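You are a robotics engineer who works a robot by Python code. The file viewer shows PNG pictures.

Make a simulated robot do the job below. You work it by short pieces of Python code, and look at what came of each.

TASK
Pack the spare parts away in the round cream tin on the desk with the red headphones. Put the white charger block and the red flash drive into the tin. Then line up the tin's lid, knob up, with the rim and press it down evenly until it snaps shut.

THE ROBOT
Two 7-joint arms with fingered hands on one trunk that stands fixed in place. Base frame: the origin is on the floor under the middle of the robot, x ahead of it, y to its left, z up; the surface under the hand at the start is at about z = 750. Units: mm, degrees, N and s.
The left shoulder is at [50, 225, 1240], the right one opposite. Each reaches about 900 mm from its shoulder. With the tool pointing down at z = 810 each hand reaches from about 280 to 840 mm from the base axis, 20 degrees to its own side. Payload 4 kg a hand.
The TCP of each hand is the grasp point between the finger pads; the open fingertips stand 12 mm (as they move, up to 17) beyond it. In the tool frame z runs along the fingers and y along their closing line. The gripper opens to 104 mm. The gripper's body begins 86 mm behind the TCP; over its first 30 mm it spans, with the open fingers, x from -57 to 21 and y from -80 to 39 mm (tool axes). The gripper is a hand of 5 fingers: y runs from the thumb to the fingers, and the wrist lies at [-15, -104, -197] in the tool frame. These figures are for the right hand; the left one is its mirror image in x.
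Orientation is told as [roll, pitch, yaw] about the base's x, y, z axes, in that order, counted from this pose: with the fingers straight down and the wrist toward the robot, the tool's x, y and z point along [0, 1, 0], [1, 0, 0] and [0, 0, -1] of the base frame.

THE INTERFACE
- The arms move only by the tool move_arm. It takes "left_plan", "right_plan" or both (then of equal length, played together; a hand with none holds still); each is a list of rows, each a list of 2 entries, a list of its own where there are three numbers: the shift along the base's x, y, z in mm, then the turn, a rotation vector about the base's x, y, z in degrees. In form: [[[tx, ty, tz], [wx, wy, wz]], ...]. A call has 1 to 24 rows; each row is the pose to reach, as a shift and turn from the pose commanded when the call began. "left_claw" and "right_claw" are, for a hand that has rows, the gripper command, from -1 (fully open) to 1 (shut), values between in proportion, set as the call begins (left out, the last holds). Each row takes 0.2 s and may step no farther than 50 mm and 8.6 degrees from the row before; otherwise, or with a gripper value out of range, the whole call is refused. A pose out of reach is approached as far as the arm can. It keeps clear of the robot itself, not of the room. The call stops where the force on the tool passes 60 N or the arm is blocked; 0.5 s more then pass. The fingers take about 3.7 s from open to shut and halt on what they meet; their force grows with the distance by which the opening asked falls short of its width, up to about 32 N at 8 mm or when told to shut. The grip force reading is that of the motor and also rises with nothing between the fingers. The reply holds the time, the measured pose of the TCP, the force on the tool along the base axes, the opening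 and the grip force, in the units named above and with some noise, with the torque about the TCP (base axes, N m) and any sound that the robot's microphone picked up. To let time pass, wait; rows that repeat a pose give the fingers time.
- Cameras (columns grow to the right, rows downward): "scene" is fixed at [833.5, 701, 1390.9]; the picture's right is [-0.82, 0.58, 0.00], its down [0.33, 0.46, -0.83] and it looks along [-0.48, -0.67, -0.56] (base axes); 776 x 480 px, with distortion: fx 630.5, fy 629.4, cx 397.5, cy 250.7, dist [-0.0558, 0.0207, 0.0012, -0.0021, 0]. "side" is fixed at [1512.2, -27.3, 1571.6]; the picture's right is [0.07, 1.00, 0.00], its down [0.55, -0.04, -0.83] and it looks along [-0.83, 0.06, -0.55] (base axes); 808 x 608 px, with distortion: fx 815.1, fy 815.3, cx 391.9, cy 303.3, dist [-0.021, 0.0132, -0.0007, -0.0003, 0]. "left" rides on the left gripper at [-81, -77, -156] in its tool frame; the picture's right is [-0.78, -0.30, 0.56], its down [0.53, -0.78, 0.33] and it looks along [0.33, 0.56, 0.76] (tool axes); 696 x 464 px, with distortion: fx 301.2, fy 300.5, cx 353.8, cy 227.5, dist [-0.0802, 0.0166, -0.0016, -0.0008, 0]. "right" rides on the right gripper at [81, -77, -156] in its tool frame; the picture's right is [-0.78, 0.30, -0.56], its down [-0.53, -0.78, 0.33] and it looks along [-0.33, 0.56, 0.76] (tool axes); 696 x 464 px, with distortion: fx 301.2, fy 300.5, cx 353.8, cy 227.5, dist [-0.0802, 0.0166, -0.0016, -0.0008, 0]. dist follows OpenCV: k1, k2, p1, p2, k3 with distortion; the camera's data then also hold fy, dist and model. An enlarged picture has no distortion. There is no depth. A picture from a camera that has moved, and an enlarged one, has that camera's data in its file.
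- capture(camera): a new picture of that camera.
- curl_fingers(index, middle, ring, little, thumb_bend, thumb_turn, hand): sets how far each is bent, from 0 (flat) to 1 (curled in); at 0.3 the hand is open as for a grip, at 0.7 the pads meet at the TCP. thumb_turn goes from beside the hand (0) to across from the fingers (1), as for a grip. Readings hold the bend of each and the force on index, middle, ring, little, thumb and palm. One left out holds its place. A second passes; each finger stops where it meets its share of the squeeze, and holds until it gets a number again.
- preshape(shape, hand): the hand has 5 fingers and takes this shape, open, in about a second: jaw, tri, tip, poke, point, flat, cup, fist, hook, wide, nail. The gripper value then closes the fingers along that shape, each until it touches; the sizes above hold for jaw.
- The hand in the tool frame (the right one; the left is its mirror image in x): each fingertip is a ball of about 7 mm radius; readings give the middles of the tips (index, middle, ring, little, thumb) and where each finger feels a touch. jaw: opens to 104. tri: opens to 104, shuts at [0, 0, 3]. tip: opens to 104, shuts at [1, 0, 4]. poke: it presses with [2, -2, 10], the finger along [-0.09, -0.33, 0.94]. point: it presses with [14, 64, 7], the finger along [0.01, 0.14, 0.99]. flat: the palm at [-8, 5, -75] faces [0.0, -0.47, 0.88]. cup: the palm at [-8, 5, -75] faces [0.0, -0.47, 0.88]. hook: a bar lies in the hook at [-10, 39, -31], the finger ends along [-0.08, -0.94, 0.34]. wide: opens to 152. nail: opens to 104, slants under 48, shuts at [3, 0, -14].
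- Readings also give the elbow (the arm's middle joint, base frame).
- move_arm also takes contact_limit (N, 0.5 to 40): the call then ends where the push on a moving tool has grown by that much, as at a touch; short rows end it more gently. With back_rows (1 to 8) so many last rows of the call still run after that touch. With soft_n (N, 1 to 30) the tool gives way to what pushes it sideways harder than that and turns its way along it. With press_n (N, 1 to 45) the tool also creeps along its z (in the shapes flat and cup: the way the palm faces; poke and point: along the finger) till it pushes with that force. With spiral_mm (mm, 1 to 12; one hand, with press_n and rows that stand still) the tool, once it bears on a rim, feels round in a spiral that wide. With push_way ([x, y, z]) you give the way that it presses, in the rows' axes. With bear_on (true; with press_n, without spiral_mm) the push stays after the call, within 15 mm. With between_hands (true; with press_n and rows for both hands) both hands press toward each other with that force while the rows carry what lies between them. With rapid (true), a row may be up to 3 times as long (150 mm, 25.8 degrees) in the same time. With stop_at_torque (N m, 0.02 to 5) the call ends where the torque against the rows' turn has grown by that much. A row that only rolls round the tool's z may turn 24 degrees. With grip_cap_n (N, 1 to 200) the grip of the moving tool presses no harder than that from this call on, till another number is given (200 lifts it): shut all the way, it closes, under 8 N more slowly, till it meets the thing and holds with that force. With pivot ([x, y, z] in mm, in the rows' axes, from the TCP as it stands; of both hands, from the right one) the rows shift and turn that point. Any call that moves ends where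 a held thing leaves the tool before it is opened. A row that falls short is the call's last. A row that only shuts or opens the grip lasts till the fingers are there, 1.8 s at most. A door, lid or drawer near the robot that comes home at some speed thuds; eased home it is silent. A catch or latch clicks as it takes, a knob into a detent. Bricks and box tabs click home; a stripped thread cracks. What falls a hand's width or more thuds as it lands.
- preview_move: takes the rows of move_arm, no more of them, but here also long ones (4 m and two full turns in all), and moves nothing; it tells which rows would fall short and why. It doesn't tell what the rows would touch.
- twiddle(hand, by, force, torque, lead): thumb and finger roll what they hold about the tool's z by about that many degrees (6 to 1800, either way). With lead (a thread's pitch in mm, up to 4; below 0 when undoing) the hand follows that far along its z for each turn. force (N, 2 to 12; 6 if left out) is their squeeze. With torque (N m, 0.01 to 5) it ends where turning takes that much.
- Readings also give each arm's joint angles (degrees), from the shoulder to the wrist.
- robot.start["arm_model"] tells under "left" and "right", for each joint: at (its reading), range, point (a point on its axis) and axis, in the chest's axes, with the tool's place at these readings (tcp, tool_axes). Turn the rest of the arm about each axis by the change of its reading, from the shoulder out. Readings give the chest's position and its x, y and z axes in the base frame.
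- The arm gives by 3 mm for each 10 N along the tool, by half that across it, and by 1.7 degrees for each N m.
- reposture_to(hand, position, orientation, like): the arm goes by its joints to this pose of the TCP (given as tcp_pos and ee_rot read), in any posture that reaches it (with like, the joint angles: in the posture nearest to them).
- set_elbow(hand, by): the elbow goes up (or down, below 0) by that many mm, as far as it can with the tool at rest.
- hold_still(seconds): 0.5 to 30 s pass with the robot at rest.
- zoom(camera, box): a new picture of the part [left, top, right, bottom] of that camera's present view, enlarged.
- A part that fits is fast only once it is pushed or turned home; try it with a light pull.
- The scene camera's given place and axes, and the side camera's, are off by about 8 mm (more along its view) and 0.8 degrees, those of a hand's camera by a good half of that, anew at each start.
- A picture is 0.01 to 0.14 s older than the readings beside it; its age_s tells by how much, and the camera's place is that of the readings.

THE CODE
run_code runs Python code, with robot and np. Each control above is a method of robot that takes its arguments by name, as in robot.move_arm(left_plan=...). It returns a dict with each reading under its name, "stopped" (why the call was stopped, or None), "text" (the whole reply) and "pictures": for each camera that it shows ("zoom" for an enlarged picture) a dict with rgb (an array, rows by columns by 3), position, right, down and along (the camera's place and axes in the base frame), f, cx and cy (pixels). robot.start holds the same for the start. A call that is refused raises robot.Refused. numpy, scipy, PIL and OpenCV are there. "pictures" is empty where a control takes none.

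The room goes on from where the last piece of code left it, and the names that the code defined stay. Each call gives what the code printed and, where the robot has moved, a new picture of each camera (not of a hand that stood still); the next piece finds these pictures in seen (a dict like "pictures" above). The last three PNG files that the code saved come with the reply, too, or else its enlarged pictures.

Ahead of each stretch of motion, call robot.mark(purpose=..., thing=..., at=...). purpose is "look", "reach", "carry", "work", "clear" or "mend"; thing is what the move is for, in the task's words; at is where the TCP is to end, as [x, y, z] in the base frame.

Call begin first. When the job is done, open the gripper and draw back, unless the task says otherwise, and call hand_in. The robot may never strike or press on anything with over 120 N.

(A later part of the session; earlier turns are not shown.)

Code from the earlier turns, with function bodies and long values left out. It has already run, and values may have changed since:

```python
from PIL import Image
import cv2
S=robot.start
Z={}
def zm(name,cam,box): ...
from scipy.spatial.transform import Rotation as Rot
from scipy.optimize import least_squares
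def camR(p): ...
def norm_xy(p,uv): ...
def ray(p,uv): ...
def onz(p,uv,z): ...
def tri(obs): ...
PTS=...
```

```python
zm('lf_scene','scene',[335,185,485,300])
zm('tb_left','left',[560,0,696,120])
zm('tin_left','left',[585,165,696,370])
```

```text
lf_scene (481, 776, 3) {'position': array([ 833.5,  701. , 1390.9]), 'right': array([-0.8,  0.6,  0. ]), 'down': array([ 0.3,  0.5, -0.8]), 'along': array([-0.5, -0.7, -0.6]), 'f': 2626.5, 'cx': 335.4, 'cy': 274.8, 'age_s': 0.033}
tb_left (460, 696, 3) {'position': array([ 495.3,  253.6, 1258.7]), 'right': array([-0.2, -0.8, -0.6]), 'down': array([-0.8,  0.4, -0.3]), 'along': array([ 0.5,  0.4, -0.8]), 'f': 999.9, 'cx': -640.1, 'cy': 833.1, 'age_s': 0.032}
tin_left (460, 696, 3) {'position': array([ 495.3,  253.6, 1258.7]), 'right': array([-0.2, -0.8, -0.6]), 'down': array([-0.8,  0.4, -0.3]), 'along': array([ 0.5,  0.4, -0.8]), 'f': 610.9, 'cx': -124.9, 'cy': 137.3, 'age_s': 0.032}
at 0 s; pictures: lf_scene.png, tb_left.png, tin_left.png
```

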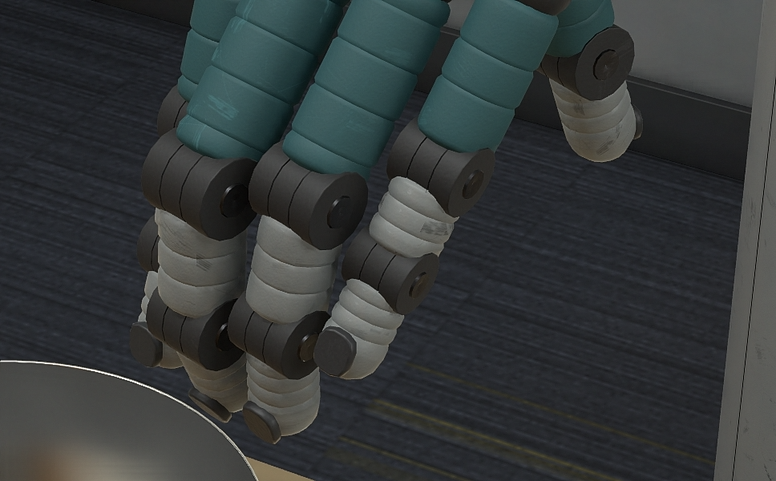

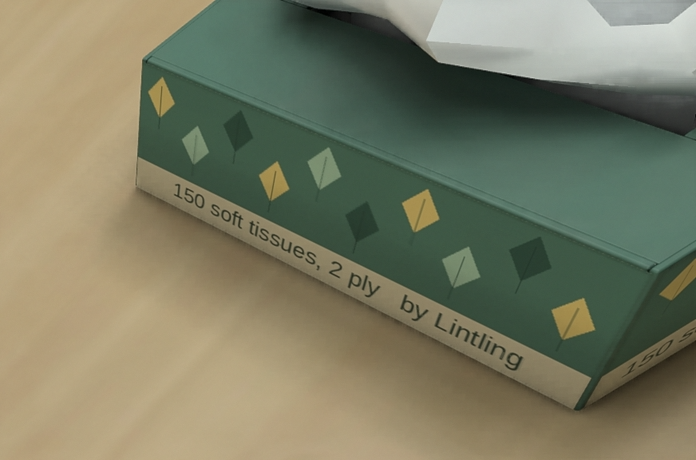

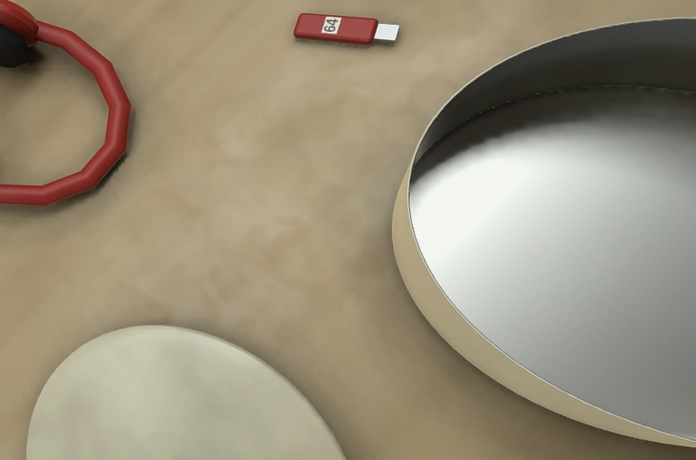

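```python
R0=np.array([[0,1,0],[1,0,0],[0,0,-1]],float).T
def toolR(rpy): return Rot.from_euler('xyz',rpy,degrees=True).as_matrix()@R0
def tips(r,h):
    return np.array(r[h+'_tcp_pos'])+np.array(r[h+'_fingertips'])@toolR(r[h+'_ee_rot']).T
CAMS=['scene','side','left','right']
def camof(n):
    for c in CAMS:
        if n.endswith(c): return c
CORR={c:np.zeros(6) for c in CAMS}
def pose(n,corr=None):
    p=Z[n]; c=(corr or CORR)[camof(n)]
    R=camR(p); return np.array(p['position'],float)+R@c[:3], R@Rot.from_rotvec(np.radians(c[3:])).as_matrix()
def projn(n,X,corr=None):
    o,R=pose(n,corr); q=(np.atleast_2d(X)-o)@R; return q[:,:2]/q[:,2:3],q[:,2]
def proj(n,X,corr=None):
    p=Z[n]; xy,_=projn(n,X,corr); x,y=xy.T
    if 'dist' in p:
        k1,k2,p1,p2,k3=p['dist']; r2=x*x+y*y; s=1+k1*r2+k2*r2*r2
        x,y=x*s+2*p1*x*y+p2*(r2+2*x*x), y*s+p1*(r2+2*y*y)+2*p2*x*y
    return np.c_[x*p['f']+p['cx'],y*p.get('fy',p['f'])+p['cy']]
def cray(n,uv,corr=None):
    o,R=pose(n,corr); xy=norm_xy(Z[n],uv); d=np.c_[xy,np.ones(len(xy))]@R.T
    return o,d/np.linalg.norm(d,axis=1)[:,None]
def conz(n,uv,z,corr=None):
    o,d=cray(n,uv,corr); return o+d*((z-o[2])/d[:,2])[:,None]
def ctri(obs,corr=None):
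    A=np.zeros((3,3));b=np.zeros(3);rs=[]
    for n,uv in obs:
        o,d=cray(n,uv,corr); d=d[0]; P=np.eye(3)-np.outer(d,d);A+=P;b+=P@o;rs.append((o,P))
    x=np.linalg.solve(A,b)
    return x,np.array([P@(x-o) for o,P in rs])
P2={k:v for k,v in PTS.items() if k in('lab6top','lab4top','lab4bot','lab6bot','plug6','plug4','knob')}
P2['tbA']=[('tb_side',(542,113)),('tb_scene',(508,210)),('tb_right',(215,281)),('tb_left',(653,269))]
P2['tbB']=[('tb_side',(97,192)),('tb_scene',(351,57)),('tb_right',(405,397))]
P2['tbC']=[('tb_scene',(556,371)),('tb_right',(183,339)),('tb_left',(580,409))]
P2['tbD']=[('tb_right',(383,40)),('tb_left',(144,61))]
P2['leaf1']=[('tb_scene',(486,306.5)),('tb_left',(573.5,319))]
P2['leaf2']=[('tb_scene',(270.5,372)),('tb_left',(421,211))]
P2['tissue']=[('tb_side',(573,334)),('tb_scene',(65,236)),('tb_right',(348,126))]
P2['foot']=[('ch_side',(141,507)),('ch_scene',(204,281)),('ch_right',(494,149))]
tr,tl=tips(S,'right'),tips(S,'left')
KN=[('rf_side',(537,464),tr[0]),('rf_side',(213,374),tr[3]),('rf_side',(326,479),tr[2]),('rf_scene',(214,417),tr[0]),('rf_scene',(658,280),tr[4]),
('lf_side',(360,506),tl[0]),('lf_side',(131,246),tl[4]),('lf_side',(446,508),tl[1]),('lf_scene',(598,127),tl[4]),('lf_scene',(354,346),tl[3]),('lf_scene',(284,403),tl[2])]
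RIM={'tin_side':[(120,212),(385,53),(662,222),(398,380),(164,300),(611,313),(262,69),(460,60)],
     'tin_scene':[(164,190),(410,35),(601,160),(355,314),(207,269),(578,222)],
     'tin_right':[(0,31),(279,205),(0,418),(200,87)],
     'tin_left':[(409,190),(690,17),(690,440),(500,65)]}
LID={'lid_side':[(330,102),(100,172),(600,170),(725,335),(450,496),(260,463)],
     'lid_scene':[(340,86),(718,380),(100,193),(600,173)],
     'lid_left':[(131,200),(551,305),(230,401)]}
def circres(C,c,corr):
    out=[]
    for n,uv in C.items():
        X=conz(n,uv,c[2],corr); out+=list(np.linalg.norm(X[:,:2]-c[:2],axis=1)-c[3])
    return np.array(out)
def res(x,show=False):
    corr={c:x[6*i:6*i+6] for i,c in enumerate(CAMS)}
    r=[]
    for c in CAMS:
        s=np.array([5,5,9,.5,.5,.5]) if c in('scene','side') else np.array([3,3,4,.3,.3,.3])
        r+=list(corr[c]/s)
    for k,o in P2.items():
        X,e=ctri(o,corr); r+=list(e.ravel()/0.5)
        if show: print(k,X,np.linalg.norm(e,axis=1))
    for n,uv,X in KN:
        o,d=cray(n,uv,corr); d=d[0]; e=(X-o)-d*(d@(X-o)); r+=list(e/1.2)
        if show: print(n,e)
    e=circres(RIM,x[24:28],corr); r+=list(e/0.8)
    if show: print('rim',x[24:28],e)
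    return np.array(r)
x0=np.r_[np.zeros(24),560,90,830,95]
sol=least_squares(res,x0,loss='soft_l1'); res(sol.x,True)
CORR={c:sol.x[6*i:6*i+6] for i,c in enumerate(CAMS)}
for c in CAMS: print(c,np.round(CORR[c],2).tolist())
TIN=sol.x[24:28]
s2=least_squares(lambda c:circres(LID,c,CORR),[474,358,765,95]);print(s2.x,s2.fun)
```

```text
lab6top [727.7 142.5 758.9] [0.2 0.3 0.1 0.2]
lab4top [737.9 134.2 758.8] [0.1 0.2 0.2 0.2]
lab4bot [732.1 127.2 758.7] [0.1 0.1 0.1 0.2]
lab6bot [722.  135.5 758.6] [0.1 0.1 0.1 0.1]
plug6 [701.2 109.6 756. ] [0.2 0.2 0.1 0.2]
plug4 [710.2 102.1 755.9] [0.2 0.  0.1 0.1]
knob [472.7 358.1 783.9] [0.1 0.1 0.1]
tbA [747.1 -38.2 820.8] [0.2 0.6 0.6 0.2]
tbB [ 767.4 -150.7  820.3] [0.2 0.5 0.5]
tbC [746.4 -38.8 748.8] [0.4 0.4 0.3]
tbD [965.9   1.6 820.6] [0.3 0.3]
leaf1 [761.5 -35.3 788.6] [0.2 0.2]
leaf2 [825.8 -23.7 805.2] [0.1 0.1]
tissue [858.6 -33.7 863.2] [2.7 7.6 6.8]
foot [ 681.8 -317.4  756. ] [0.1 0.1 0.1]
rf_side [ 0.  -0.1 -0. ]
rf_side [ 0.7  0.  -1.3]
rf_side [-0.4  0.   0.6]
rf_scene [-0.  -0.2  0.6]
rf_scene [ 0.6 -0.1 -0.2]
lf_side [ 0.3  0.3 -0.3]
lf_side [0.1 0.3 0.1]
lf_side [-0.1 -0.5 -0.3]
lf_scene [-0.9  0.9 -0.1]
lf_scene [-0.1  0.4 -0.3]
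lf_scene [-0.6 -0.7  1.3]
rim [538.9  85.6 834.6  97.1] [-0.2 -0.3  0.4  0.4 -0.2 -0.6  0.2 -0.2  0.4  0.1 -0.   0.   0.1 -0.2  0.5  0.1 -0.   0.3 -0.4 -0.1  0.7 -1.2]
scene [3.53, -1.22, -5.63, 0.3, -0.0, -0.16]
side [-1.34, -0.44, -7.42, 0.23, -0.2, -0.13]
left [-0.82, -0.16, 3.9, -0.06, -0.01, -0.01]
right [-3.61, 1.38, -3.92, 0.39, -0.19, -0.44]
[473.1 358.4 765.9  99.4] [-0.3  0.   1.3  0.6 -0.2  0.7  0.4  0.4 -0.9  0.3 -0.6  0.2 -1.8]
at 0 s; pictures: none, as the robot has not moved
```

```python
P2.pop('tissue')
sol=least_squares(res,sol.x,loss='soft_l1')
CORR={c:sol.x[6*i:6*i+6] for i,c in enumerate(CAMS)}; TIN=sol.x[24:28]; print(TIN)
from scipy.spatial import ConvexHull
sph=np.random.default_rng(0).normal(size=(400,3)); sph/=np.linalg.norm(sph,axis=1)[:,None]
sg=np.array([[a,b,c] for a in(-1,1) for b in(-1,1) for c in(-1,1)])
def rbox(c,h,yaw,r):
    P=(sg*(np.array(h)-r))[:,None,:]+r*sph[None]
    return Rot.from_euler('z',yaw,degrees=True).apply(P.reshape(-1,3))+c
def sil(n,P,uv):
    q=proj(n,P); H=ConvexHull(q); uv=np.array(uv,float)
    d=(uv@H.equations[:,:2].T+H.equations[:,2]).max(1)
    return d*projn(n,P.mean(0))[1][0]/Z[n]['f']
CH={'ch_side':[(358,215),(358,270),(367,335),(377,390),(400,411),(440,407),(470,402),(487,380),(485,295),(477,240),(467,190),(450,167),(410,171),(380,175)],
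'ch_scene':[(335,232),(345,277),(358,330),(378,355),(402,366),(450,347),(495,328),(510,308),(499,255),(488,210),(468,188),(445,177),(400,195),(352,213)],
'ch_right':[(326,112),(300,117),(273,123),(250,170),(226,225),(228,243),(250,256),(280,266),(325,267),(343,254),(362,208),(382,155),(377,137),(350,122)]}
def chP(x): return rbox([x[0],x[1],x[7]+x[4]/2],[x[2]/2,x[3]/2,x[4]/2],x[5],x[6])
s3=least_squares(lambda x:np.concatenate([sil(n,chP(x),uv) for n,uv in CH.items()]),[628,-247,45,26,45,5,5,750],diff_step=1e-3,x_scale=1)
print(s3.x,np.abs(s3.fun).max()); CHX=s3.x
# divider: end centre x,y, direction angle, thickness, z0, z1
DV={'ch_side':[(418,10),(432,95),(442,160),(100,376),(250,322),(350,289)],
'ch_scene':[(512,10),(540,142),(561,245),(545,274),(20,95),(150,143),(335,213)],
'ch_right':[(222,300),(260,342),(390,360),(260,269),(410,274),(600,388),(690,397)],
'rh_side':[(10,300),(130,277),(240,256),(268,290),(318,600)],
'rf_scene':[(415,10),(465,245),(513,470)]}
def dvP(x):
    u=np.array([np.cos(np.radians(x[2])),np.sin(np.radians(x[2]))]); L=400
    return rbox([*(x[:2]+u*L/2),(x[4]+x[5])/2],[L/2,x[3]/2,(x[5]-x[4])/2],x[2],4)
def dvres(x):
    out=[]
    for n,uv in DV.items():
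        xx=x.copy()
        if n=='ch_right': xx[5]=1000
        P=dvP(xx)
        if n=='ch_right':
            u=np.array([np.cos(np.radians(x[2])),np.sin(np.radians(x[2]))])
        out.append(sil(n,P,uv))
    return np.concatenate(out)
s4=least_squares(dvres,np.array([590,-250,-65,22,757,1192.]),diff_step=1e-4); print(s4.x,s4.fun); DVX=s4.x
def draw(n,Ps,fn):
    im=Z[n]['rgb'].copy()
    for P in Ps:
        q=proj(n,P); H=ConvexHull(q); cv2.polylines(im,[q[H.vertices].round().astype(np.int32)],True,(255,0,0),1)
    Image.fromarray(im).save(fn)
# plan view
im=np.full((800,800,3),255,np.uint8)
def pv(P): return np.c_[400-(P[:,1]+250)*4,400-(P[:,0]-630)*4]
for P in (chP(CHX),dvP(DVX)):
    q=pv(P);H=ConvexHull(q);cv2.polylines(im,[q[H.vertices].round().astype(np.int32)],True,(255,0,0),1)
for k in range(0,800,40):
    im[k,::4]=120; im[::4,k]=120
    cv2.putText(im,str(int(630+(400-k)/4)),(0,k),0,.4,(0,0,0)); cv2.putText(im,str(int(-250+(400-k)/4)),(k,795),0,.35,(0,0,0))
Image.fromarray(im).save('plan.png')
draw('ch_right',[chP(CHX)],'a.png')
```

```text
[539.2  85.6 834.5  97.1]
[ 625.6 -252.2   44.9   28.2   50.5    8.2    6.9  749. ] 0.7313929333990622
[ 586.2 -252.6  -64.4   19.8  756.9 1199.3] [ 0.5  0.4  0.2 -0.1 -0.7 -0.5 -0.2 -0.1 -0.3  0.5  0.1 -0.1  0.2  1.   0.8  0.7  0.3  0.1  0.1  0.1 -0.1  0.   0.1  0.5 -0.9 -1.  -0.7 -0.5]
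at 0 s; pictures: plan.png, a.png
```

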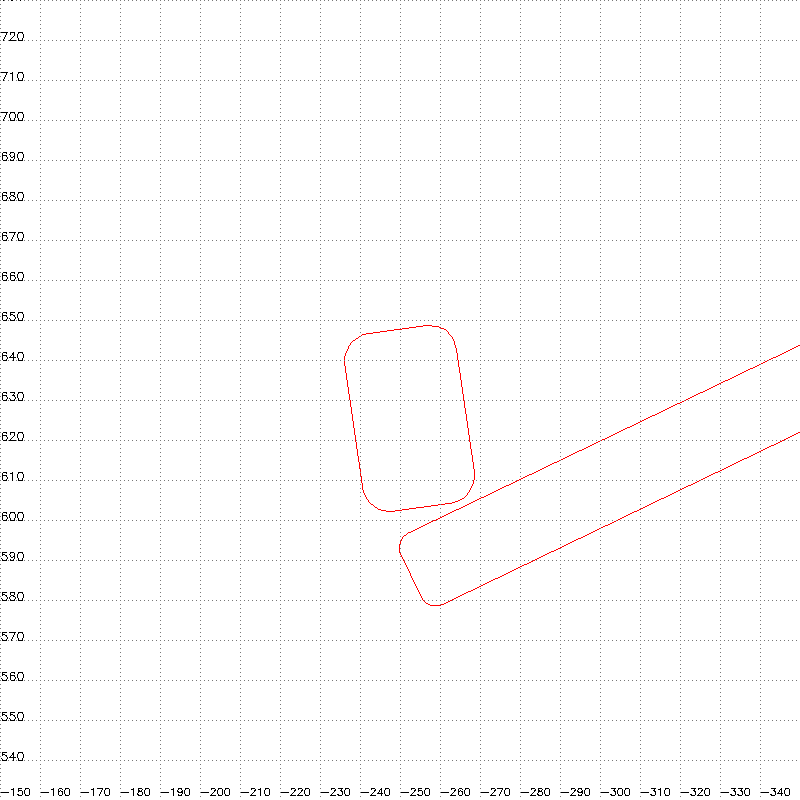

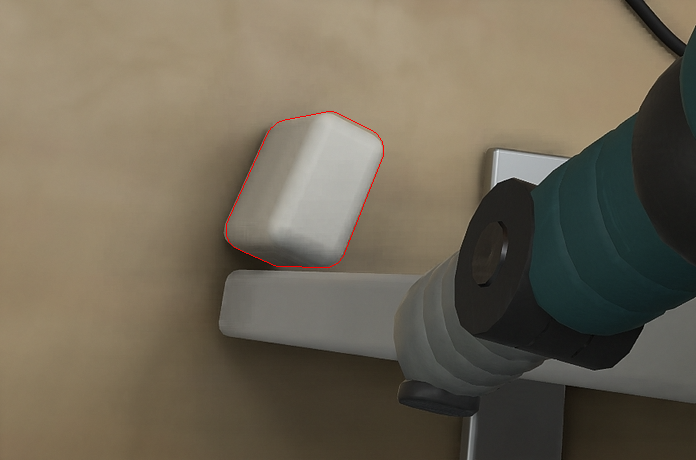

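```python
def totool(r,h,X): return (X-np.array(r[h+'_tcp_pos']))@toolR(r[h+'_ee_rot'])
J={'iMCP':[('rh_scene',(307,212)),('rh_side',(437,394))],'mMCP':[('rh_scene',(274,200)),('rh_side',(396,401))],
'iPIP':[('rf_scene',(234,245)),('rf_side',(523,212))],'iDIP':[('rf_scene',(220,350)),('rf_side',(533,370))],
'mPIP':[('rf_scene',(111,220)),('rf_side',(402,255))],'mDIP':[('rf_scene',(134,345)),('rf_side',(422,427))],
'tIP':[('rf_scene',(618,207)),('ch_right',(550,275))],'tMCP':[('rf_scene',(557,83)),('0_right',(452,283))]}
for k,o in J.items():
    X,e=ctri(o); print('R',k,totool(S,'right',X),np.linalg.norm(e,axis=1))
J={'mPIP':[(500,295),(200,190)],'rPIP':[(578,252),(307,195)],'lPIP':[(627,177),(441,167)],'lDIP':[(625,287),(390,272)],'rDIP':[(563,405),(278,337)],'mDIP':[(478,440),(200,330)],'tIP':[(154,165),(585,55)]}
for k,o in J.items():
    X,e=ctri([('lf_side',o[0]),('lf_scene',o[1])]); print('L',k,totool(S,'left',X),np.linalg.norm(e,axis=1))
for k,a,b in [('lMCP',(681,138),(385,293)),('rMCP',(672,140),(343,284)),('mMCP',(658,146),(302,272))]:
    X,e=ctri([('0_side',a),('lh_scene',b)]); print('L',k,totool(S,'left',X),np.linalg.norm(e,axis=1))
X,e=ctri([('lf_side',(190,32)),('0_left',(336,356))]); print('L tMCP',totool(S,'left',X),np.linalg.norm(e,axis=1))
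X,e=ctri([('rh_scene',(432,148)),('0_right',(455,285))]); print('R tCMC',totool(S,'right',X),np.linalg.norm(e,axis=1))
AM=S['arm_model']; CH0=np.array([0,0,1240.])
def fk(h,q):
    m=AM[h]; R=np.eye(3); t=np.zeros(3); pts=[]
    for i in range(7):
        p=np.array(m['point'][i]); a=np.array(m['axis'][i]); a=a/np.linalg.norm(a)
        pts.append(R@p+t+CH0)
        Ri=Rot.from_rotvec(a*np.radians(q[i]-m['at'][i])).as_matrix()
        t=R@(p-Ri@p)+t; R=R@Ri
    return R@np.array(m['tcp'])+t+CH0, R@np.array(m['tool_axes']).T, np.array(pts)
for h in('left','right'):
    for e in (2,10,20,30):
        q=list(AM[h]['at']); q[3]=e; p,R,pts=fk(h,q); print(h,e,np.linalg.norm(pts[5]-pts[1]))
```

```text
R iMCP [ 11.9  29.9 -79.8] [0.3 0.3]
R mMCP [ -9.4  33.8 -80.3] [0.7 0.7]
R iPIP [  8.9  44.6 -36.2] [0.5 0.5]
R iDIP [  7.4  53.3 -12.3] [0.2 0.2]
R mPIP [-10.6  63.7 -41.4] [0.2 0.2]
R mDIP [-11.1  66.  -11.4] [0.4 0.4]
R tIP [  2.5 -52.6 -19.1] [0.9 0.9]
R tMCP [ 11.9 -28.7 -70.2] [15.3 15.3]
L mPIP [ 10.7  64.2 -40.9] [0.7 0.7]
L rPIP [ 29.8  55.8 -44.5] [0.2 0.2]
L lPIP [ 46.9  39.8 -51.2] [0.1 0.1]
L lDIP [ 45.   49.9 -33.1] [0.4 0.4]
L rDIP [ 29.   62.5 -16.5] [0.1 0.1]
L mDIP [ 11.4  65.8 -11.6] [1. 1.]
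L tIP [ -1.1 -53.1 -18.1] [0. 0.]
L lMCP [ 48.2  20.2 -80.4] [0.3 0.3]
L rMCP [ 30.7  29.5 -82.3] [0.9 0.9]
L mMCP [  8.7  35.4 -80.4] [0.9 0.9]
L tMCP [ -4.9 -44.5 -49. ] [2.7 2.7]
R tCMC [ 10.5 -27.6 -91.8] [2.2 2.2]
left 2 680.5830099591188
left 10 680.8834699813527
left 20 676.5996426351943
left 30 667.1710540166049
right 2 680.5990018126364
right 10 680.9060278061722
right 20 676.6302277529038
right 30 667.2094086743447
at 0 s; pictures: none, as the robot has not moved
```

```python
MCP=np.array([[12,30,-80],[-9,34.5,-80],[-30,29.5,-82],[-48,20,-80]],float)
LEN=np.array([[46,25.5,16.6],[49,30,17],[46,29,17],[35,21,16]])
TO=np.array([[6,59,3],[-11,59,4],[-28,60,0],[-43,57,-19]],float); TS=np.array([[6,7,4],[-11,7,4],[-27,8,0],[-42,10,-12]],float)
from scipy.optimize import brentq
def chain(m,t,L,sgn=1):
    d=t-m; D=np.hypot(d[1],d[2])
    def f(b):
        a=np.array([0,b,1.7*b]); return np.hypot((L*np.sin(a)).sum(),(L*np.cos(a)).sum())
    b=0 if D>=L.sum() else brentq(lambda b:f(b)-D,0,2)
    a=np.array([0,b,1.7*b]); off=np.arctan2((L*np.sin(a)).sum(),(L*np.cos(a)).sum())
    th=np.arctan2(d[1],d[2])+sgn*(off-a)
    P=[m]
    for l,t_ in zip(L,th): P.append(P[-1]+np.array([d[0]*l/L.sum(),l*np.sin(t_),l*np.cos(t_)]))
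    return np.array(P)
def handpts(h,op):
    s=op/104; out=[]
    def seg(a,b,ra,rb,n=4):
        for u in np.linspace(0,1,n): out.append([*(np.array(a)*(1-u)+np.array(b)*u),ra*(1-u)+rb*u])
    for i in range(4):
        P=chain(MCP[i],TS[i]+(TO[i]-TS[i])*s,LEN[i])
        seg(P[0],P[1],12,11);seg(P[1],P[2],11,9.5);seg(P[2],P[3],9.5,7.5)
        seg(MCP[i],[MCP[i][0]*.6-6,-45,-125],13,20,5)
    P=chain(np.array([8,-28,-92.]),np.array([0,-8-52*s,3]),np.array([46,31.5,22]),-1)
    seg(P[0],P[1],17,14);seg(P[1],P[2],13,11);seg(P[2],P[3],11,8)
    seg([-15,-55,-135],[-15,-104,-197],38,45)
    seg([20,-77,-156],[81,-77,-156],12,22)
    out=np.array(out)
    if h=='left': out[:,0]*=-1
    return out
def boxd(P,c,hs,yaw):
    q=np.abs((P-c)@Rot.from_euler('z',yaw,degrees=True).as_matrix())-hs
    return np.linalg.norm(np.maximum(q,0),axis=-1)+np.minimum(q.max(-1),0)
ud=np.array([np.cos(np.radians(DVX[2])),np.sin(np.radians(DVX[2]))])
def divd(P): return boxd(P,np.array([*(DVX[:2]+ud*400),975]),np.array([400,10,225]),DVX[2])
SH={'left':np.array([50,225,1240.]),'right':np.array([50,-225,1240.])}
WR={'left':np.array([15,-104,-197.]),'right':np.array([-15,-104,-197.])}
cl=np.array([np.cos(np.radians(8.2)),np.sin(np.radians(8.2)),0]); cn=np.array([cl[1],-cl[0],0])
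CC=np.array([CHX[0],CHX[1],775.])
def gR(psi,a,b):
    # psi yaw, a: lean about closing axis, b: lean about tool x
    return Rot.from_euler('z',psi,degrees=True).as_matrix()@Rot.from_euler('x',a,degrees=True).as_matrix()@Rot.from_euler('y',-b,degrees=True).as_matrix()@R0
for h in('left','right'):
    H=np.vstack([handpts(h,44),handpts(h,28)]); rows=[]
    for psi in range(-120,-39,5):
      for a in range(-60,61,5):
        for b in range(-20,46,5):
            R=gR(psi,a,b); off=np.degrees(np.arccos(R[:,1]@cn))
            if off>36: continue
            for s in (0,4,8,12):
                for z in(780,):
                    p=CC+cl*s; p[2]=z
                    k=21/np.cos(np.radians(off)); sx=-1 if h=='left' else 1
                    ti=p+R@np.array([6*sx,k,4])-CC; tt=p+R@np.array([0,-k,3])-CC
                    if abs(ti@cl)>15 or abs(tt@cl)>15: continue
                    w=np.linalg.norm(p+R@WR[h]-SH[h])
                    if w>675: continue
                    P=p+H[:,:3]@R.T
                    rows.append([(divd(P)-H[:,3]).min(),off,psi,a,b,s,w,(P[:,2]-H[:,3]).min()-750])
    rows=np.array(rows); print(h,len(rows))
    for lim in(10,15,20,25,30,36):
        r=rows[rows[:,1]<=lim] if len(rows) else []
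        if len(r): print(lim,r[np.argsort(-r[:,0])[:2]])
```

```text
left 2181
10 [[-19.3   7.6 -70.   50.   10.    8.  663.8  16.8]
 [-19.4   9.6 -65.   55.   15.   12.  668.1  15.9]]
15 [[-18.7  13.6 -70.   30.   15.    8.  665.3  12.8]
 [-18.9  14.1 -60.   55.   25.    4.  662.7   4.1]]
20 [[-17.4  18.1 -65.   20.   15.   12.  673.3  12. ]
 [-17.7  19.3 -65.   15.   15.    4.  672.8  11.7]]
25 [[-11.1  22.8 -60.   15.   15.   12.  674.6  11.7]
 [-11.2  24.  -60.   10.   15.    4.  673.9  11.5]]
30 [[ -3.   29.7 -60.   10.   25.   12.  673.2   6.8]
 [ -3.8  27.9 -60.    5.   20.    4.  674.7   9. ]]
36 [[  2.5  34.8 -50.    0.   15.    4.  674.5  11.3]
 [  2.2  33.  -55.    0.   20.    4.  674.    8.9]]
right 4086
10 [[-13.9   6.8 -75.  -20.    0.    8.  671.   16.9]
 [-15.2   6.9 -75.  -20.   -5.    8.  672.6  14.7]]
15 [[-11.7  14.6 -70.  -25.    5.    4.  672.6  16.9]
 [-13.9   6.8 -75.  -20.    0.    8.  671.   16.9]]
20 [[ -9.9  19.4 -65.  -25.    5.    4.  662.2  16.9]
 [-10.3  19.7 -60.  -25.  -10.    4.  668.6  12.2]]
25 [[ -8.3  24.7 -55.  -30.   -5.    0.  666.2  14.2]
 [ -8.5  24.3 -55.  -25.  -15.    4.  669.2  10. ]]
30 [[ -2.9  29.2 -50.  -35.   -5.    0.  672.7  14.1]
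 [ -3.6  29.9 -55.  -35.    5.    0.  667.9  17.4]]
36 [[ -1.1  32.  -45.  -35.  -10.    0.  672.6  12. ]
 [ -2.   35.5 -40.  -30.  -20.    0.  671.5   8. ]]
at 0 s; pictures: none, as the robot has not moved
```

```python
def handpts(h,op,nopen=4,mflex=80):
    s=op/104; out=[]; names=[]
    def seg(nm,a,b,ra,rb,n=4):
        for u in np.linspace(0,1,n): out.append([*(np.array(a)*(1-u)+np.array(b)*u),ra*(1-u)+rb*u]); names.append(nm+'%.1f'%u)
    for i in range(4):
        if i<nopen:
            t=TS[i]+(TO[i]-TS[i])*s
            if nopen==1: t[0]=1
            P=chain(MCP[i],t,LEN[i])
        else:
            th=np.radians(62-np.array([mflex,mflex+95,mflex+160])); P=[MCP[i]]
            for l,t_ in zip(LEN[i],th): P.append(P[-1]+np.array([0,l*np.sin(t_),l*np.cos(t_)]))
        n='imrl'[i]
        seg(n+'P',P[0],P[1],12,11);seg(n+'M',P[1],P[2],11,9.5);seg(n+'D',P[2],P[3],9.5,7.5)
        seg(n+'palm',MCP[i],[MCP[i][0]*.6-6,-45,-125],13,20,5)
    P=chain(np.array([8,-28,-92.]),np.array([0,-8-52*s,3]),np.array([46,31.5,22]),-1)
    seg('tP',P[0],P[1],17,14);seg('tM',P[1],P[2],13,11);seg('tD',P[2],P[3],11,8)
    seg('wrist',[-15,-55,-135],[-15,-104,-197],38,45)
    seg('cam',[20,-77,-156],[81,-77,-156],12,22)
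    out=np.array(out)
    if h=='left': out[:,0]*=-1
    return out,names
BEST={}
for h in('left','right'):
  for nopen in (1,2):
    H1,nm=handpts(h,44,nopen);H2,_=handpts(h,28,nopen);H=np.vstack([H1,H2]);nm=nm+nm; rows=[]
    for psi in range(-120,-39,5):
      for a in range(-60,61,5):
        for b in range(-20,46,5):
            R=gR(psi,a,b); off=np.degrees(np.arccos(R[:,1]@cn))
            if off>36: continue
            for s in (0,3,6,9,12):
                    p=CC+cl*s; p[2]=782
                    k=21/np.cos(np.radians(off)); sx=-1 if h=='left' else 1
                    ti=p+R@np.array([(1 if nopen==1 else 6)*sx,k,4])-CC; tt=p+R@np.array([0,-k,3])-CC
                    if abs(ti@cl)>13 or abs(tt@cl)>13: continue
                    w=np.linalg.norm(p+R@WR[h]-SH[h])
                    if w>675: continue
                    P=p+H[:,:3]@R.T; d=divd(P)-H[:,3]
                    rows.append([d.min(),off,psi,a,b,s,w,(P[:,2]-H[:,3]).min()-750,d.argmin()])
    rows=np.array(rows); print(h,nopen,len(rows)); BEST[h,nopen]=rows
    for lim in(10,15,20,25,30,36):
        r=rows[rows[:,1]<=lim] if len(rows) else []
        for q in r[np.argsort(-r[:,0])[:2]]: print(lim,q[:-1],nm[int(q[-1])])
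```

```text
left 1 2069
10 [-18.    5.7 -75.   35.    5.    3.  665.7  19.4] iP0.7
10 [-18.4   6.8 -75.   55.    0.    0.  667.   21.5] iP1.0
15 [-17.8  14.  -60.   50.   15.    6.  666.1  17.1] rpalm0.0
15 [-18.    5.7 -75.   35.    5.    3.  665.7  19.4] iP0.7
20 [-15.8  19.3 -65.   15.   15.    6.  673.3  13.7] ipalm0.2
20 [-17.5  16.9 -55.   50.   20.    6.  666.7  15.6] rpalm0.0
25 [-11.2  23.5 -65.   10.   20.    3.  673.6  11.1] ipalm0.0
25 [-12.1  24.  -60.   10.   15.    3.  672.4  13.5] ipalm0.2
30 [ -4.7  27.9 -60.    5.   20.    3.  673.1  11. ] ipalm0.2
30 [ -5.3  29.3 -55.    5.   15.    3.  672.9  13.4] ipalm0.2
36 [  0.2  32.7 -60.    0.   25.    0.  674.    8.6] ipalm0.0
36 [ -1.3  34.8 -50.    0.   15.    0.  671.   13.3] ipalm0.2
left 2 2395
10 [-18.5   8.2 -70.   55.    5.    0.  666.2  18.5] iM0.3
10 [-18.6   7.6 -85.   55.  -10.    3.  671.4  14.7] iP1.0
15 [-17.8  14.  -60.   50.   15.    6.  666.1  17.1] rpalm0.0
15 [-18.5   8.2 -70.   55.    5.    0.  666.2  18.5] iM0.3
20 [-15.8  19.3 -65.   15.   15.    6.  673.3  13.7] ipalm0.2
20 [-16.3  19.3 -70.   20.   20.   12.  674.3  11.7] ipalm0.0
25 [ -9.3  24.  -60.   10.   15.    6.  674.3  13.5] ipalm0.2
25 [ -9.6  22.3 -65.   15.   20.   12.  674.2  11.4] ipalm0.0
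30 [ -2.4  29.3 -55.    5.   15.    6.  674.9  13.4] ipalm0.2
30 [ -4.7  27.9 -60.    5.   20.    3.  673.1  11. ] ipalm0.2
36 [  4.1  33.  -55.    0.   20.    6.  674.4  10.9] ipalm0.2
36 [  1.6  34.8 -50.    0.   15.    3.  672.9  13.3] ipalm0.2
right 1 5357
10 [ -6.1   9.7 -75.  -20.    5.    9.  670.2  18.7] lP1.0
10 [ -7.1   6.8 -75.  -20.    0.    9.  671.1  20.7] lP1.0
15 [ -3.5  14.6 -70.  -25.    5.    6.  673.5  18.9] lP1.0
15 [ -5.3  13.9 -75.  -20.   10.    9.  670.1  16.3] lP1.0
20 [ -3.   19.7 -60.  -25.  -10.    6.  669.6  16.3] lP1.0
20 [ -3.   19.8 -60.  -30.   -5.    0.  674.5  18.7] lP1.0
25 [  1.2  24.7 -55.  -30.   -5.    3.  668.1  18.7] lP1.0
25 [  0.   21.8 -60.  -30.    0.    3.  671.   20.8] lP1.0
30 [  3.8  26.8 -55.  -35.    0.    0.  674.1  20.9] lP1.0
30 [  3.   28.  -50.  -30.  -10.    3.  667.6  16.6] lP1.0
36 [  3.8  26.8 -55.  -35.    0.    0.  674.1  20.9] lP1.0
36 [  3.   28.  -50.  -30.  -10.    3.  667.6  16.6] lP1.0
right 2 3677
10 [-10.    6.8 -75.  -20.    0.    6.  668.4  18.9] lP1.0
10 [-11.    6.9 -75.  -20.   -5.    6.  670.   16.7] lP1.0
15 [ -6.4  14.6 -70.  -25.    5.    3.  670.8  18.9] lP1.0
15 [ -7.1  11.8 -70.  -25.    0.    3.  673.6  18.6] lP1.0
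20 [ -3.   19.8 -60.  -30.   -5.    0.  674.5  16.2] lP1.0
20 [ -3.3  19.8 -65.  -30.    5.    0.  673.6  19.1] lP1.0
25 [ -1.7  24.7 -55.  -30.   -5.    0.  665.4  16.2] lP1.0
25 [ -1.7  23.3 -55.  -30.  -10.    0.  673.3  14.1] lP1.0
30 [  3.8  26.8 -55.  -35.    0.    0.  674.1  18. ] lP1.0
30 [  0.3  27.2 -50.  -30.  -15.    0.  674.4  12. ] lP1.0
36 [  3.8  26.8 -55.  -35.    0.    0.  674.1  18. ] lP1.0
36 [  0.3  27.2 -50.  -30.  -15.    0.  674.4  12. ] lP1.0
at 0 s; pictures: none, as the robot has not moved
```

```python
import time
def chd(P,c=CC,yaw=8.2,r=3): return boxd(P,c,np.array([22.5,14.1,25.3])-r,yaw)-r
t0=time.time()
h='right'; OUT={}
for nopen,fi in ((1,0),(2,0),(2,1),(4,0),(4,1)):
  for op in (104,70):
    H,nm=handpts(h,op,nopen); it=nm.index('imrl'[fi]+'D1.0'); rows=[]
    near=np.array([n[:2]=='imrl'[fi]+'D' or n=='imrl'[fi]+'M1.0' for n in nm])
    for psi in range(-100,31,5):
      for a in range(-60,1,5):
        for b in range(-45,31,5):
            R=gR(psi,a,b); Q=H[:,:3]@R.T
            for s in (6,12):
                    t=CC+cl*s+cn*(14+7+3); t[2]=763
                    p=t-Q[it]
                    w=np.linalg.norm(p+R@WR[h]-SH[h])
                    if w>675: continue
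                    P=p+Q; d=divd(P)-H[:,3]
                    if d.min()<0: continue
                    dc=(chd(P)-H[:,3]); dt=(P[:,2]-H[:,3]).min()-750
                    if dt<3: continue
                    rows.append([d.min(),dc[~near].min(),dc[near].min(),psi,a,b,s,w,dt,d.argmin()])
    rows=np.array(rows); OUT[nopen,fi,op]=rows; print(nopen,fi,op,len(rows),time.time()-t0)
    if len(rows):
      for lim in (2,-3,-8):
        r=rows[rows[:,1]>lim]
        for q in r[np.argsort(-r[:,0])[:2]]: print('   ',lim,q[:-1],nm[int(q[-1])])
```

```text
1 0 104 402 0.4455111026763916
    -3 [  5.   -2.5  -2.9 -10.  -20.  -45.   12.  670.3   5.5] lM1.0
    -3 [  4.   -2.5  -2.8 -20.  -25.  -40.   12.  670.9   5.5] lP1.0
    -8 [ 19.9  -6.9  -9.2   5.  -40.  -45.   12.  669.6   5.5] rM1.0
    -8 [ 18.4  -7.3  -9.9   0.  -45.  -40.   12.  669.8   5.5] lM1.0
1 0 70 514 0.8784735202789307
    -3 [  5.4  -2.8   1.1 -15.  -25.  -40.    6.  672.1   5.5] lM1.0
    -3 [  5.3  -2.9   2.4 -25.  -25.  -35.   12.  672.2   5.5] lP1.0
    -8 [ 11.9  -7.2   0.6 -20.  -35.  -30.   12.  670.3   5.5] lM1.0
    -8 [ 11.5  -7.3  -0.4 -10.  -35.  -35.   12.  668.4   5.5] tD1.0
2 0 104 348 1.3253095149993896
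    -3 [  2.2  -1.9  -2.2 -10.  -20.  -45.   12.  668.9   5.5] tM0.7
    -3 [  1.3  -0.7  -1.2 -15.  -20.  -45.   12.  673.8   5.5] lM1.0
    -8 [ 17.   -7.   -8.6   5.  -40.  -45.   12.  668.    5.5] mD1.0
    -8 [ 16.4  -7.4  -9.4   0.  -45.  -40.   12.  667.6   5.5] mD1.0
2 0 70 432 1.7598176002502441
    2 [ 13.3   2.4  -0.2 -15.  -40.  -30.   12.  668.8   5.5] lM1.0
    2 [ 10.9   3.3   0.8 -25.  -40.  -25.   12.  674.4   5.5] lP1.0
    -3 [ 15.5  -0.7  -3.  -15.  -55.  -20.   12.  672.8   5.5] mD1.0
    -3 [ 15.   -0.4  -3.  -10.  -55.  -25.   12.  674.8   5.5] tD1.0
    -8 [ 15.5  -0.7  -3.  -15.  -55.  -20.   12.  672.8   5.5] mD1.0
    -8 [ 15.   -0.4  -3.  -10.  -55.  -25.   12.  674.8   5.5] tD1.0
2 1 104 37 2.196845054626465
    2 [  5.7   3.5   2.4 -85.  -10.  -10.   12.  670.    3.5] lpalm0.0
    2 [  4.    2.6   2.4 -95.   -5.  -10.   12.  670.8   5. ] lpalm0.0
    -3 [  8.    1.2   2.4 -85.  -10.   -5.   12.  673.6   3.5] lpalm0.0
    -3 [  7.7   0.    2.4 -90.   -5.    0.   12.  674.3   5. ] lpalm0.0
    -8 [  8.    1.2   2.4 -85.  -10.   -5.   12.  673.6   3.5] lpalm0.0
    -8 [  7.7   0.    2.4 -90.   -5.    0.   12.  674.3   5. ] lpalm0.0
2 1 70 7 2.6192429065704346
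    -3 [  1.8  -1.3   2.4 -85.  -10.   -5.   12.  673.    3.2] lpalm0.0
    -3 [  0.   -1.3   2.4 -80.  -10.   -5.   12.  662.8   3.2] lpalm0.0
    -8 [  1.8  -1.3   2.4 -85.  -10.   -5.   12.  673.    3.2] lpalm0.0
    -8 [  1.1  -3.4   2.4 -80.  -10.    0.   12.  665.3   3.2] lP1.0
4 0 104 957 3.070319652557373
    -3 [  4.1  -0.7  -1.2 -15.  -20.  -45.   12.  673.8   5.5] rD1.0
    -3 [  4.   -2.5  -2.2 -15.  -20.  -40.   12.  653.2   5.5] rD1.0
    -8 [ 16.2  -7.   -8.6   5.  -40.  -45.   12.  668.    5.5] rD1.0
    -8 [ 14.9  -7.4  -9.4   0.  -45.  -40.   12.  667.6   5.5] rD1.0
4 0 70 905 3.5139143466949463
    2 [  8.5   2.4  -0.2 -15.  -40.  -30.   12.  668.8   5.5] rD1.0
    2 [  8.2   3.    0.  -10.  -35.  -35.   12.  666.2   5.5] tD1.0
    -3 [ 14.5  -1.8  -4.5 -15.  -60.  -15.   12.  670.2   5.5] rD1.0
    -3 [ 14.3  -0.4  -3.  -10.  -55.  -25.   12.  674.8   5.5] rD1.0
    -8 [ 14.5  -1.8  -4.5 -15.  -60.  -15.   12.  670.2   5.5] rD1.0
    -8 [ 14.3  -0.4  -3.  -10.  -55.  -25.   12.  674.8   5.5] rD1.0
4 1 104 43 3.977632522583008
    -8 [  7.3  -7.    2.4 -30.  -10.  -45.   12.  673.1   3.2] lD1.0
    -8 [  6.6  -7.1   2.4 -30.  -10.  -40.   12.  654.    3.3] lD1.0
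4 1 70 31 4.428154230117798
    -8 [  6.3  -7.3   2.4 -30.  -10.  -40.   12.  667.6   3.1] lD1.0
    -8 [  5.7  -7.3   2.4 -30.  -10.  -35.   12.  649.6   3.1] lD1.0
at 0 s; pictures: none, as the robot has not moved
```

```python
def ik(h,p,R,q0):
    m=AM[h]; lo,hi=np.array(m['range']).T; q0=np.clip(np.array(q0,float),lo+.1,hi-.1)
    def f(q):
        pp,RR,_=fk(h,q); return np.r_[pp-p,200*Rot.from_matrix(RR@R.T).as_rotvec(),0.01*(q-q0)]
    s=least_squares(f,q0,bounds=(lo,hi)); return s.x,np.linalg.norm(s.fun[:6])
rows=[]
for op in (60,70,80):
    H,nm=handpts('right',op,2); it=nm.index('iD1.0'); near=np.array([n[:2] in('iD',) or n=='iM1.0' for n in nm])
    for psi in range(-50,11,5):
      for a in range(-55,-19,5):
        for b in range(-40,1,5):
            R=gR(psi,a,b); Q=H[:,:3]@R.T
            for s in (12,15):
              for z in (764,770):
                t=CC+cl*s+cn*(14+7+8); t[2]=z; p=t-Q[it]
                w=np.linalg.norm(p+R@WR['right']-SH['right'])
                if w>673: continue
                P=p+Q; d=divd(P)-H[:,3]; dc=chd(P)-H[:,3]
                if d.min()<6 or dc.min()<2: continue
                # first touch when dragged along +y
                for k in range(30):
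                    dk=chd(P+[0.08*k,k,0])-H[:,3]
                    if dk.min()<0: break
                j=dk.argmin()
                rows.append([d.min(),dc[~near].min(),dc[near].min(),op,psi,a,b,s,z,w,k,P[j,2],d.argmin(),j])
rows=np.array(rows)
for zz in (774,778,783):
    r=rows[rows[:,11]<=zz]; print(zz)
    for q in r[np.argsort(-r[:,0])[:8]]: print(q[:-2],nm[int(q[-2])],nm[int(q[-1])])
R=gR(-15,-40,-30); H,nm=handpts('right',70,2); t=CC+cl*13+cn*29; t[2]=766; p=t-R@H[nm.index('iD1.0'),:3]
print(p,ik('right',p,R,S['right_joint angles']))
```

```text
774
[ 15.    3.9   3.1  80.  -10.  -45.  -30.   15.  764.  666.6   4.  769.2] tD1.0 iD0.3
[ 13.9   3.1   2.6  80.  -20.  -50.  -20.   15.  764.  671.9   4.  769.4] lM1.0 iD0.3
[ 13.5   6.8   5.2  70.  -25.  -45.  -20.   15.  770.  672.3   7.  772.8] lM1.0 iD0.7
[ 12.8   7.8   5.6  80.  -15.  -35.  -35.   15.  770.  672.1   7.  772.8] lM1.0 iD0.7
[ 12.7   3.6   3.2  80.  -10.  -40.  -35.   12.  764.  671.6   5.  769.2] mD1.0 iD0.3
[ 12.6   2.7   2.7  70.  -20.  -50.  -20.   12.  764.  672.7   4.  768.9] mD1.0 iD0.3
[ 12.4   4.2   3.1  80.   -5.  -45.  -35.   15.  764.  672.5   4.  768.7] tD1.0 iD0.3
[ 12.4   5.7   4.5  80.  -15.  -40.  -30.   15.  764.  667.2   6.  769.7] lM1.0 iD0.3
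778
[ 16.1   3.5   2.7  80.  -15.  -50.  -25.   15.  770.  671.9   4.  775. ] mD1.0 iD0.3
[ 15.    3.9   3.1  80.  -10.  -45.  -30.   15.  764.  666.6   4.  769.2] tD1.0 iD0.3
[ 15.    3.9   3.1  80.  -10.  -45.  -30.   15.  770.  664.    4.  775.2] tD1.0 iD0.3
[ 14.3   5.1   4.1  80.  -20.  -45.  -25.   15.  770.  672.2   6.  775.6] lM1.0 iD0.3
[ 13.9   3.1   2.6  80.  -20.  -50.  -20.   15.  764.  671.9   4.  769.4] lM1.0 iD0.3
[ 13.9   3.1   2.6  80.  -20.  -50.  -20.   15.  770.  669.2   4.  775.4] lM1.0 iD0.3
[ 13.8   4.9   4.   70.  -25.  -50.  -15.   15.  770.  671.1   5.  775.3] lM1.0 iD0.3
[ 13.5   3.1   2.5  70.  -25.  -55.  -10.   15.  770.  670.5   4.  774.9] tD1.0 iD0.3
783
[ 16.1   3.5   2.7  80.  -15.  -50.  -25.   15.  770.  671.9   4.  775. ] mD1.0 iD0.3
[ 15.    3.9   3.1  80.  -10.  -45.  -30.   15.  770.  664.    4.  775.2] tD1.0 iD0.3
[ 15.    3.9   3.1  80.  -10.  -45.  -30.   15.  764.  666.6   4.  769.2] tD1.0 iD0.3
[ 14.3   5.1   4.1  80.  -20.  -45.  -25.   15.  770.  672.2   6.  775.6] lM1.0 iD0.3
[ 13.9   3.1   2.6  80.  -20.  -50.  -20.   15.  770.  669.2   4.  775.4] lM1.0 iD0.3
[ 13.9   3.1   2.6  80.  -20.  -50.  -20.   15.  764.  671.9   4.  769.4] lM1.0 iD0.3
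[ 13.8   4.9   4.   70.  -25.  -50.  -15.   15.  770.  671.1   5.  775.3] lM1.0 iD0.3
[ 13.5   3.1   2.5  70.  -25.  -55.  -10.   15.  770.  670.5   4.  774.9] tD1.0 iD0.3
[ 611.8 -259.7  788.2] (array([ 59.7,   5. , -64.6,  29.1,  20.6, -93.8,  38.6]), np.float64(0.01097935939814938))
at 0 s; pictures: none, as the robot has not moved
```

```python
CMD={h:[np.array(S[h+'_tcp_pos'],float),toolR(S[h+'_ee_rot'])] for h in('left','right')}
LAST=S
from math import comb
def ease(u): return u*u*(3-2*u)
def path(p0,Ra,ctrl,Rb,n,rspan=(0,1),e=ease):
    C=[np.array(p0,float)]+[np.array(c,float) for c in ctrl]; m=len(C)-1
    rv=Rot.from_matrix(Rb@Ra.T).as_rotvec(); out=[]
    for i in range(1,n+1):
        u=e(i/n); p=sum(comb(m,k)*u**k*(1-u)**(m-k)*C[k] for k in range(m+1))
        v=e(np.clip((i/n-rspan[0])/(rspan[1]-rspan[0]),0,1))
        out.append((p,Rot.from_rotvec(rv*v).as_matrix()@Ra))
    return out
def torows(h,P):
    p0,Ra=CMD[h]
    return [[(p-p0).round(2).tolist(),np.degrees(Rot.from_matrix(R@Ra.T).as_rotvec()).round(3).tolist()] for p,R in P]
def steps(h,P):
    Q=[tuple(CMD[h])]+list(P)
    return max(np.linalg.norm(a[0]-b[0]) for a,b in zip(Q,Q[1:])),max(np.degrees(Rot.from_matrix(a[1]@b[1].T).magnitude()) for a,b in zip(Q,Q[1:]))
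def claw(op): return float(np.clip(1-2*op/104,-1,1))
def show(r,h):
    print('\n'.join(l for l in r['text'].split('\n') if not l.startswith(('left' if h=='right' else 'right','chest'))))
def go(h,P,op=None,**kw):
    global LAST
    a={h+'_plan':torows(h,P)}
    if op is not None: a[h+'_claw']=claw(op)
    r=robot.move_arm(**a,**kw); LAST=r
    if r['stopped'] or 'press_n' in kw or 'soft_n' in kw: CMD[h]=[np.array(r[h+'_tcp_pos'],float),toolR(r[h+'_ee_rot'])]
    else: CMD[h]=[P[-1][0].copy(),P[-1][1].copy()]
    print('stopped:',r['stopped'],' aim',P[-1][0]); show(r,h); return r
def clear(P,H,nm,c=CC,yaw=8.2):
    for p,R in P:
        X=p+H[:,:3]@R.T; d=divd(X)-H[:,3]; dc=chd(X,c,yaw)-H[:,3]
        print(p,'div %.0f %s  ch %.0f %s  table %.0f  w %.0f'%(d.min(),nm[d.argmin()],dc.min(),nm[dc.argmin()],(X[:,2]-H[:,3]).min()-750,np.linalg.norm(p+R@WR['right']-SH['right'])))
Rh=gR(-20,-42,-25); H,nm=handpts('right',75,2); it=nm.index('iD1.0')
th=CC+cl*15+cn*29; th[2]=768; ph=th-Rh@H[it,:3]
ppre=ph+[2,22,72]
P1=path(*CMD['right'],[[615,-165,980],ppre+[0,40,40],ppre],Rh,13,(0,0.9))
P2_=path(ppre,Rh,[ph+[3,-8,50],ph+[2,-4,25],ph],Rh,8)
print(steps('right',P1)); clear(P1+P2_,H,nm)
print(robot.preview_move(right_plan=torows('right',P1+P2_))['text'])
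```

```text
(np.float64(25.92527020030103), np.float64(7.658101695106607))
[ 613.  -175.2 1059.4] div 15 lpalm0.8  ch 254 mD1.0  table 297  w 465
[ 613.3 -174.1 1047.7] div 21 lpalm0.8  ch 241 mD1.0  table 285  w 471
[ 613.6 -173.5 1030. ] div 26 lM1.0  ch 222 mD1.0  table 265  w 481
[ 613.8 -174.2 1008. ] div 31 lM1.0  ch 199 mD1.0  table 240  w 496
[ 614.  -177.   983.4] div 34 lM1.0  ch 172 mD1.0  table 213  w 516
[ 614.  -182.3  958. ] div 35 lM1.0  ch 144 iD1.0  table 185  w 540
[ 613.9 -189.8  933.5] div 34 lM0.7  ch 115 iD1.0  table 158  w 565
[ 613.7 -199.   911.5] div 32 lM0.7  ch 88 iD1.0  table 135  w 591
[ 613.6 -208.9  893. ] div 30 lM0.7  ch 67 iD1.0  table 116  w 614
[ 613.5 -218.4  878.5] div 28 lM0.7  ch 51 iD1.0  table 101  w 632
[ 613.4 -226.5  868.3] div 26 lM1.0  ch 40 iD1.0  table 91  w 643
[ 613.4 -232.   862.3] div 24 lM1.0  ch 34 iD1.0  table 85  w 646
[ 613.4 -234.   860.2] div 23 lM1.0  ch 32 iD1.0  table 82  w 646
[ 613.5 -237.7  857.3] div 22 lM1.0  ch 29 iD1.0  table 80  w 646
[ 613.7 -245.7  849.7] div 18 lM1.0  ch 23 iD1.0  table 72  w 648
[ 613.8 -253.3  838.5] div 15 lM1.0  ch 16 iD1.0  table 61  w 650
[ 613.5 -257.7  825.3] div 13 lM1.0  ch 11 iD0.7  table 48  w 654
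[ 613.  -258.7  811.8] div 12 lM1.0  ch 8 iD0.3  table 34  w 658
[ 612.3 -257.7  799.9] div 12 lM1.0  ch 7 iD0.3  table 22  w 663
[ 611.7 -256.5  791.4] div 12 lM1.0  ch 5 iD0.3  table 14  w 666
[ 611.4 -256.   788.2] div 12 lM1.0  ch 5 iD0.3  table 10  w 667
every row is in reach
right fingertips at the last pose, as now bent (base frame): [[654.0, -287.0, 765.0], [649.0, -300.0, 776.0], [648.0, -310.0, 790.0], [654.0, -311.0, 813.0], [564.0, -223.0, 807.0]]
at 0 s; pictures: scene, side
```

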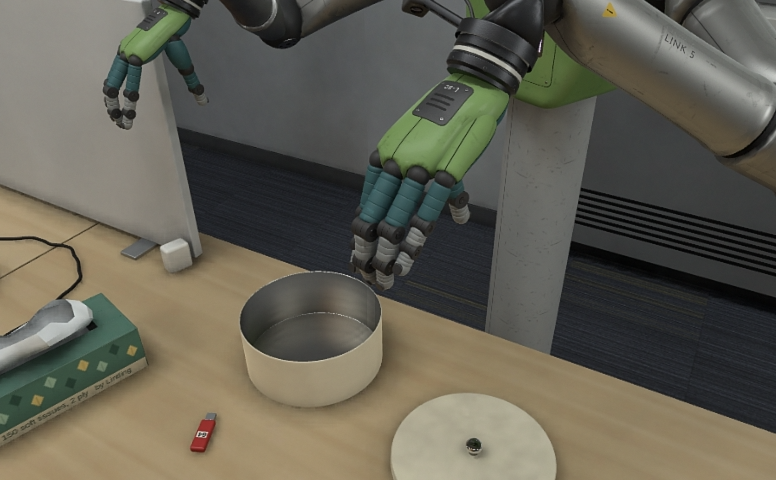

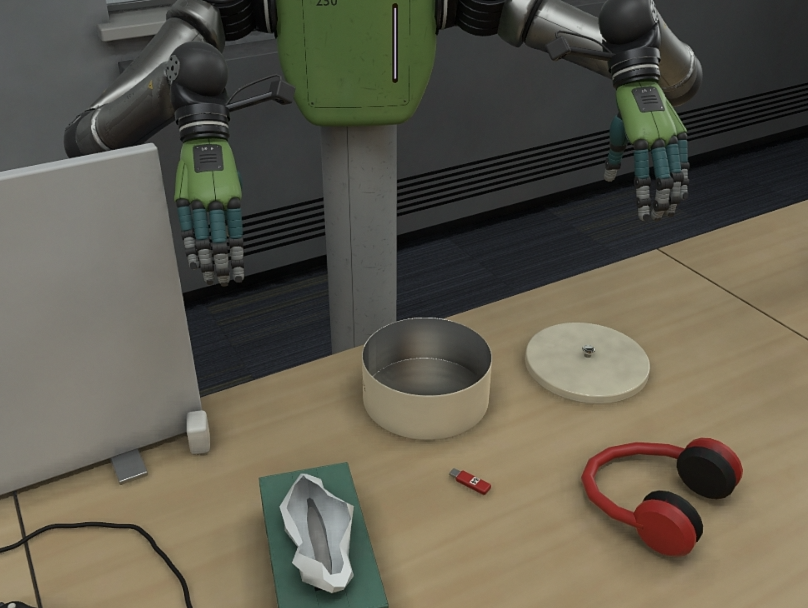

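```python
robot.mark(purpose='reach',thing='white charger block',at=ph.round(0).tolist())
r=robot.preshape(shape='tri',hand='right'); print(r['right_fingertips'],r['right_bend'])
r=go('right',P1,op=75); RA=r
def zq(name,cam,box):
    p=robot.zoom(camera=cam,box=[int(v) for v in box])['pictures']['zoom']; Z[name]=p
    Image.fromarray(p['rgb']).save(name+'.png'); return p
def zat(name,cam,X,half):
    Z['tmp_'+cam]=robot.capture(camera=cam)['pictures'][cam]
    u,v=proj('tmp_'+cam,X)[0]; hh,ww=Z['tmp_'+cam]['rgb'].shape[:2]; k=hh/ww
    return zq(name,cam,[max(0,u-half),max(0,v-half*k),min(ww,u+half),min(hh,v+half*k)])
zat('a_side','side',[620,-240,850],120);zat('a_scene','scene',[620,-240,850],130);zat('a_right','right',[620,-250,830],150)
```

```text
[[8.9, 58.4, 3.1], [-9.6, 58.9, 3.9], [-25.9, -8.5, -50.6], [-37.1, -9.0, -54.8], [-0.3, -59.2, 2.3]] [0.31, 0.3, 0.92, 0.92, 0.3, 0.97]
stopped: None  aim [ 613.4 -234.   860.2]
clock: 4.0
right_tcp_pos: [612.3, -234.1, 861.2]
right_ee_rot: [-44.8, 18.3, -37.4]
right_contact_force: [-0.2, 0.1, 0.1]
right_torque: [0.0, 0.01, 0.03]
right_opening: 78.3
right_gripper_force: 0.1
right_shape: tri
right_bend: [0.41, 0.41, 0.95, 0.96, 0.39, 0.99]
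right_finger forces: [0.0, 0.1, 0.0, 0.0, 0.1, 0.0]
right_fingertips: [[8.7, 44.1, 4.4], [-8.4, 43.7, 3.5], [-25.4, -7.1, -54.3], [-36.2, -8.0, -60.6], [0.4, -44.6, 4.1]]
right_joint angles: [62.1, 8.4, -64.5, 44.4, 19.7, -107.7, 43.1]
right_elbow: [361.8, -259.2, 1083.5]
right joints allow a turn about the tool's z of: [20.0, -80.0]
at 4 s; pictures: scene, right, side, a_side.png, a_scene.png, a_right.png
```

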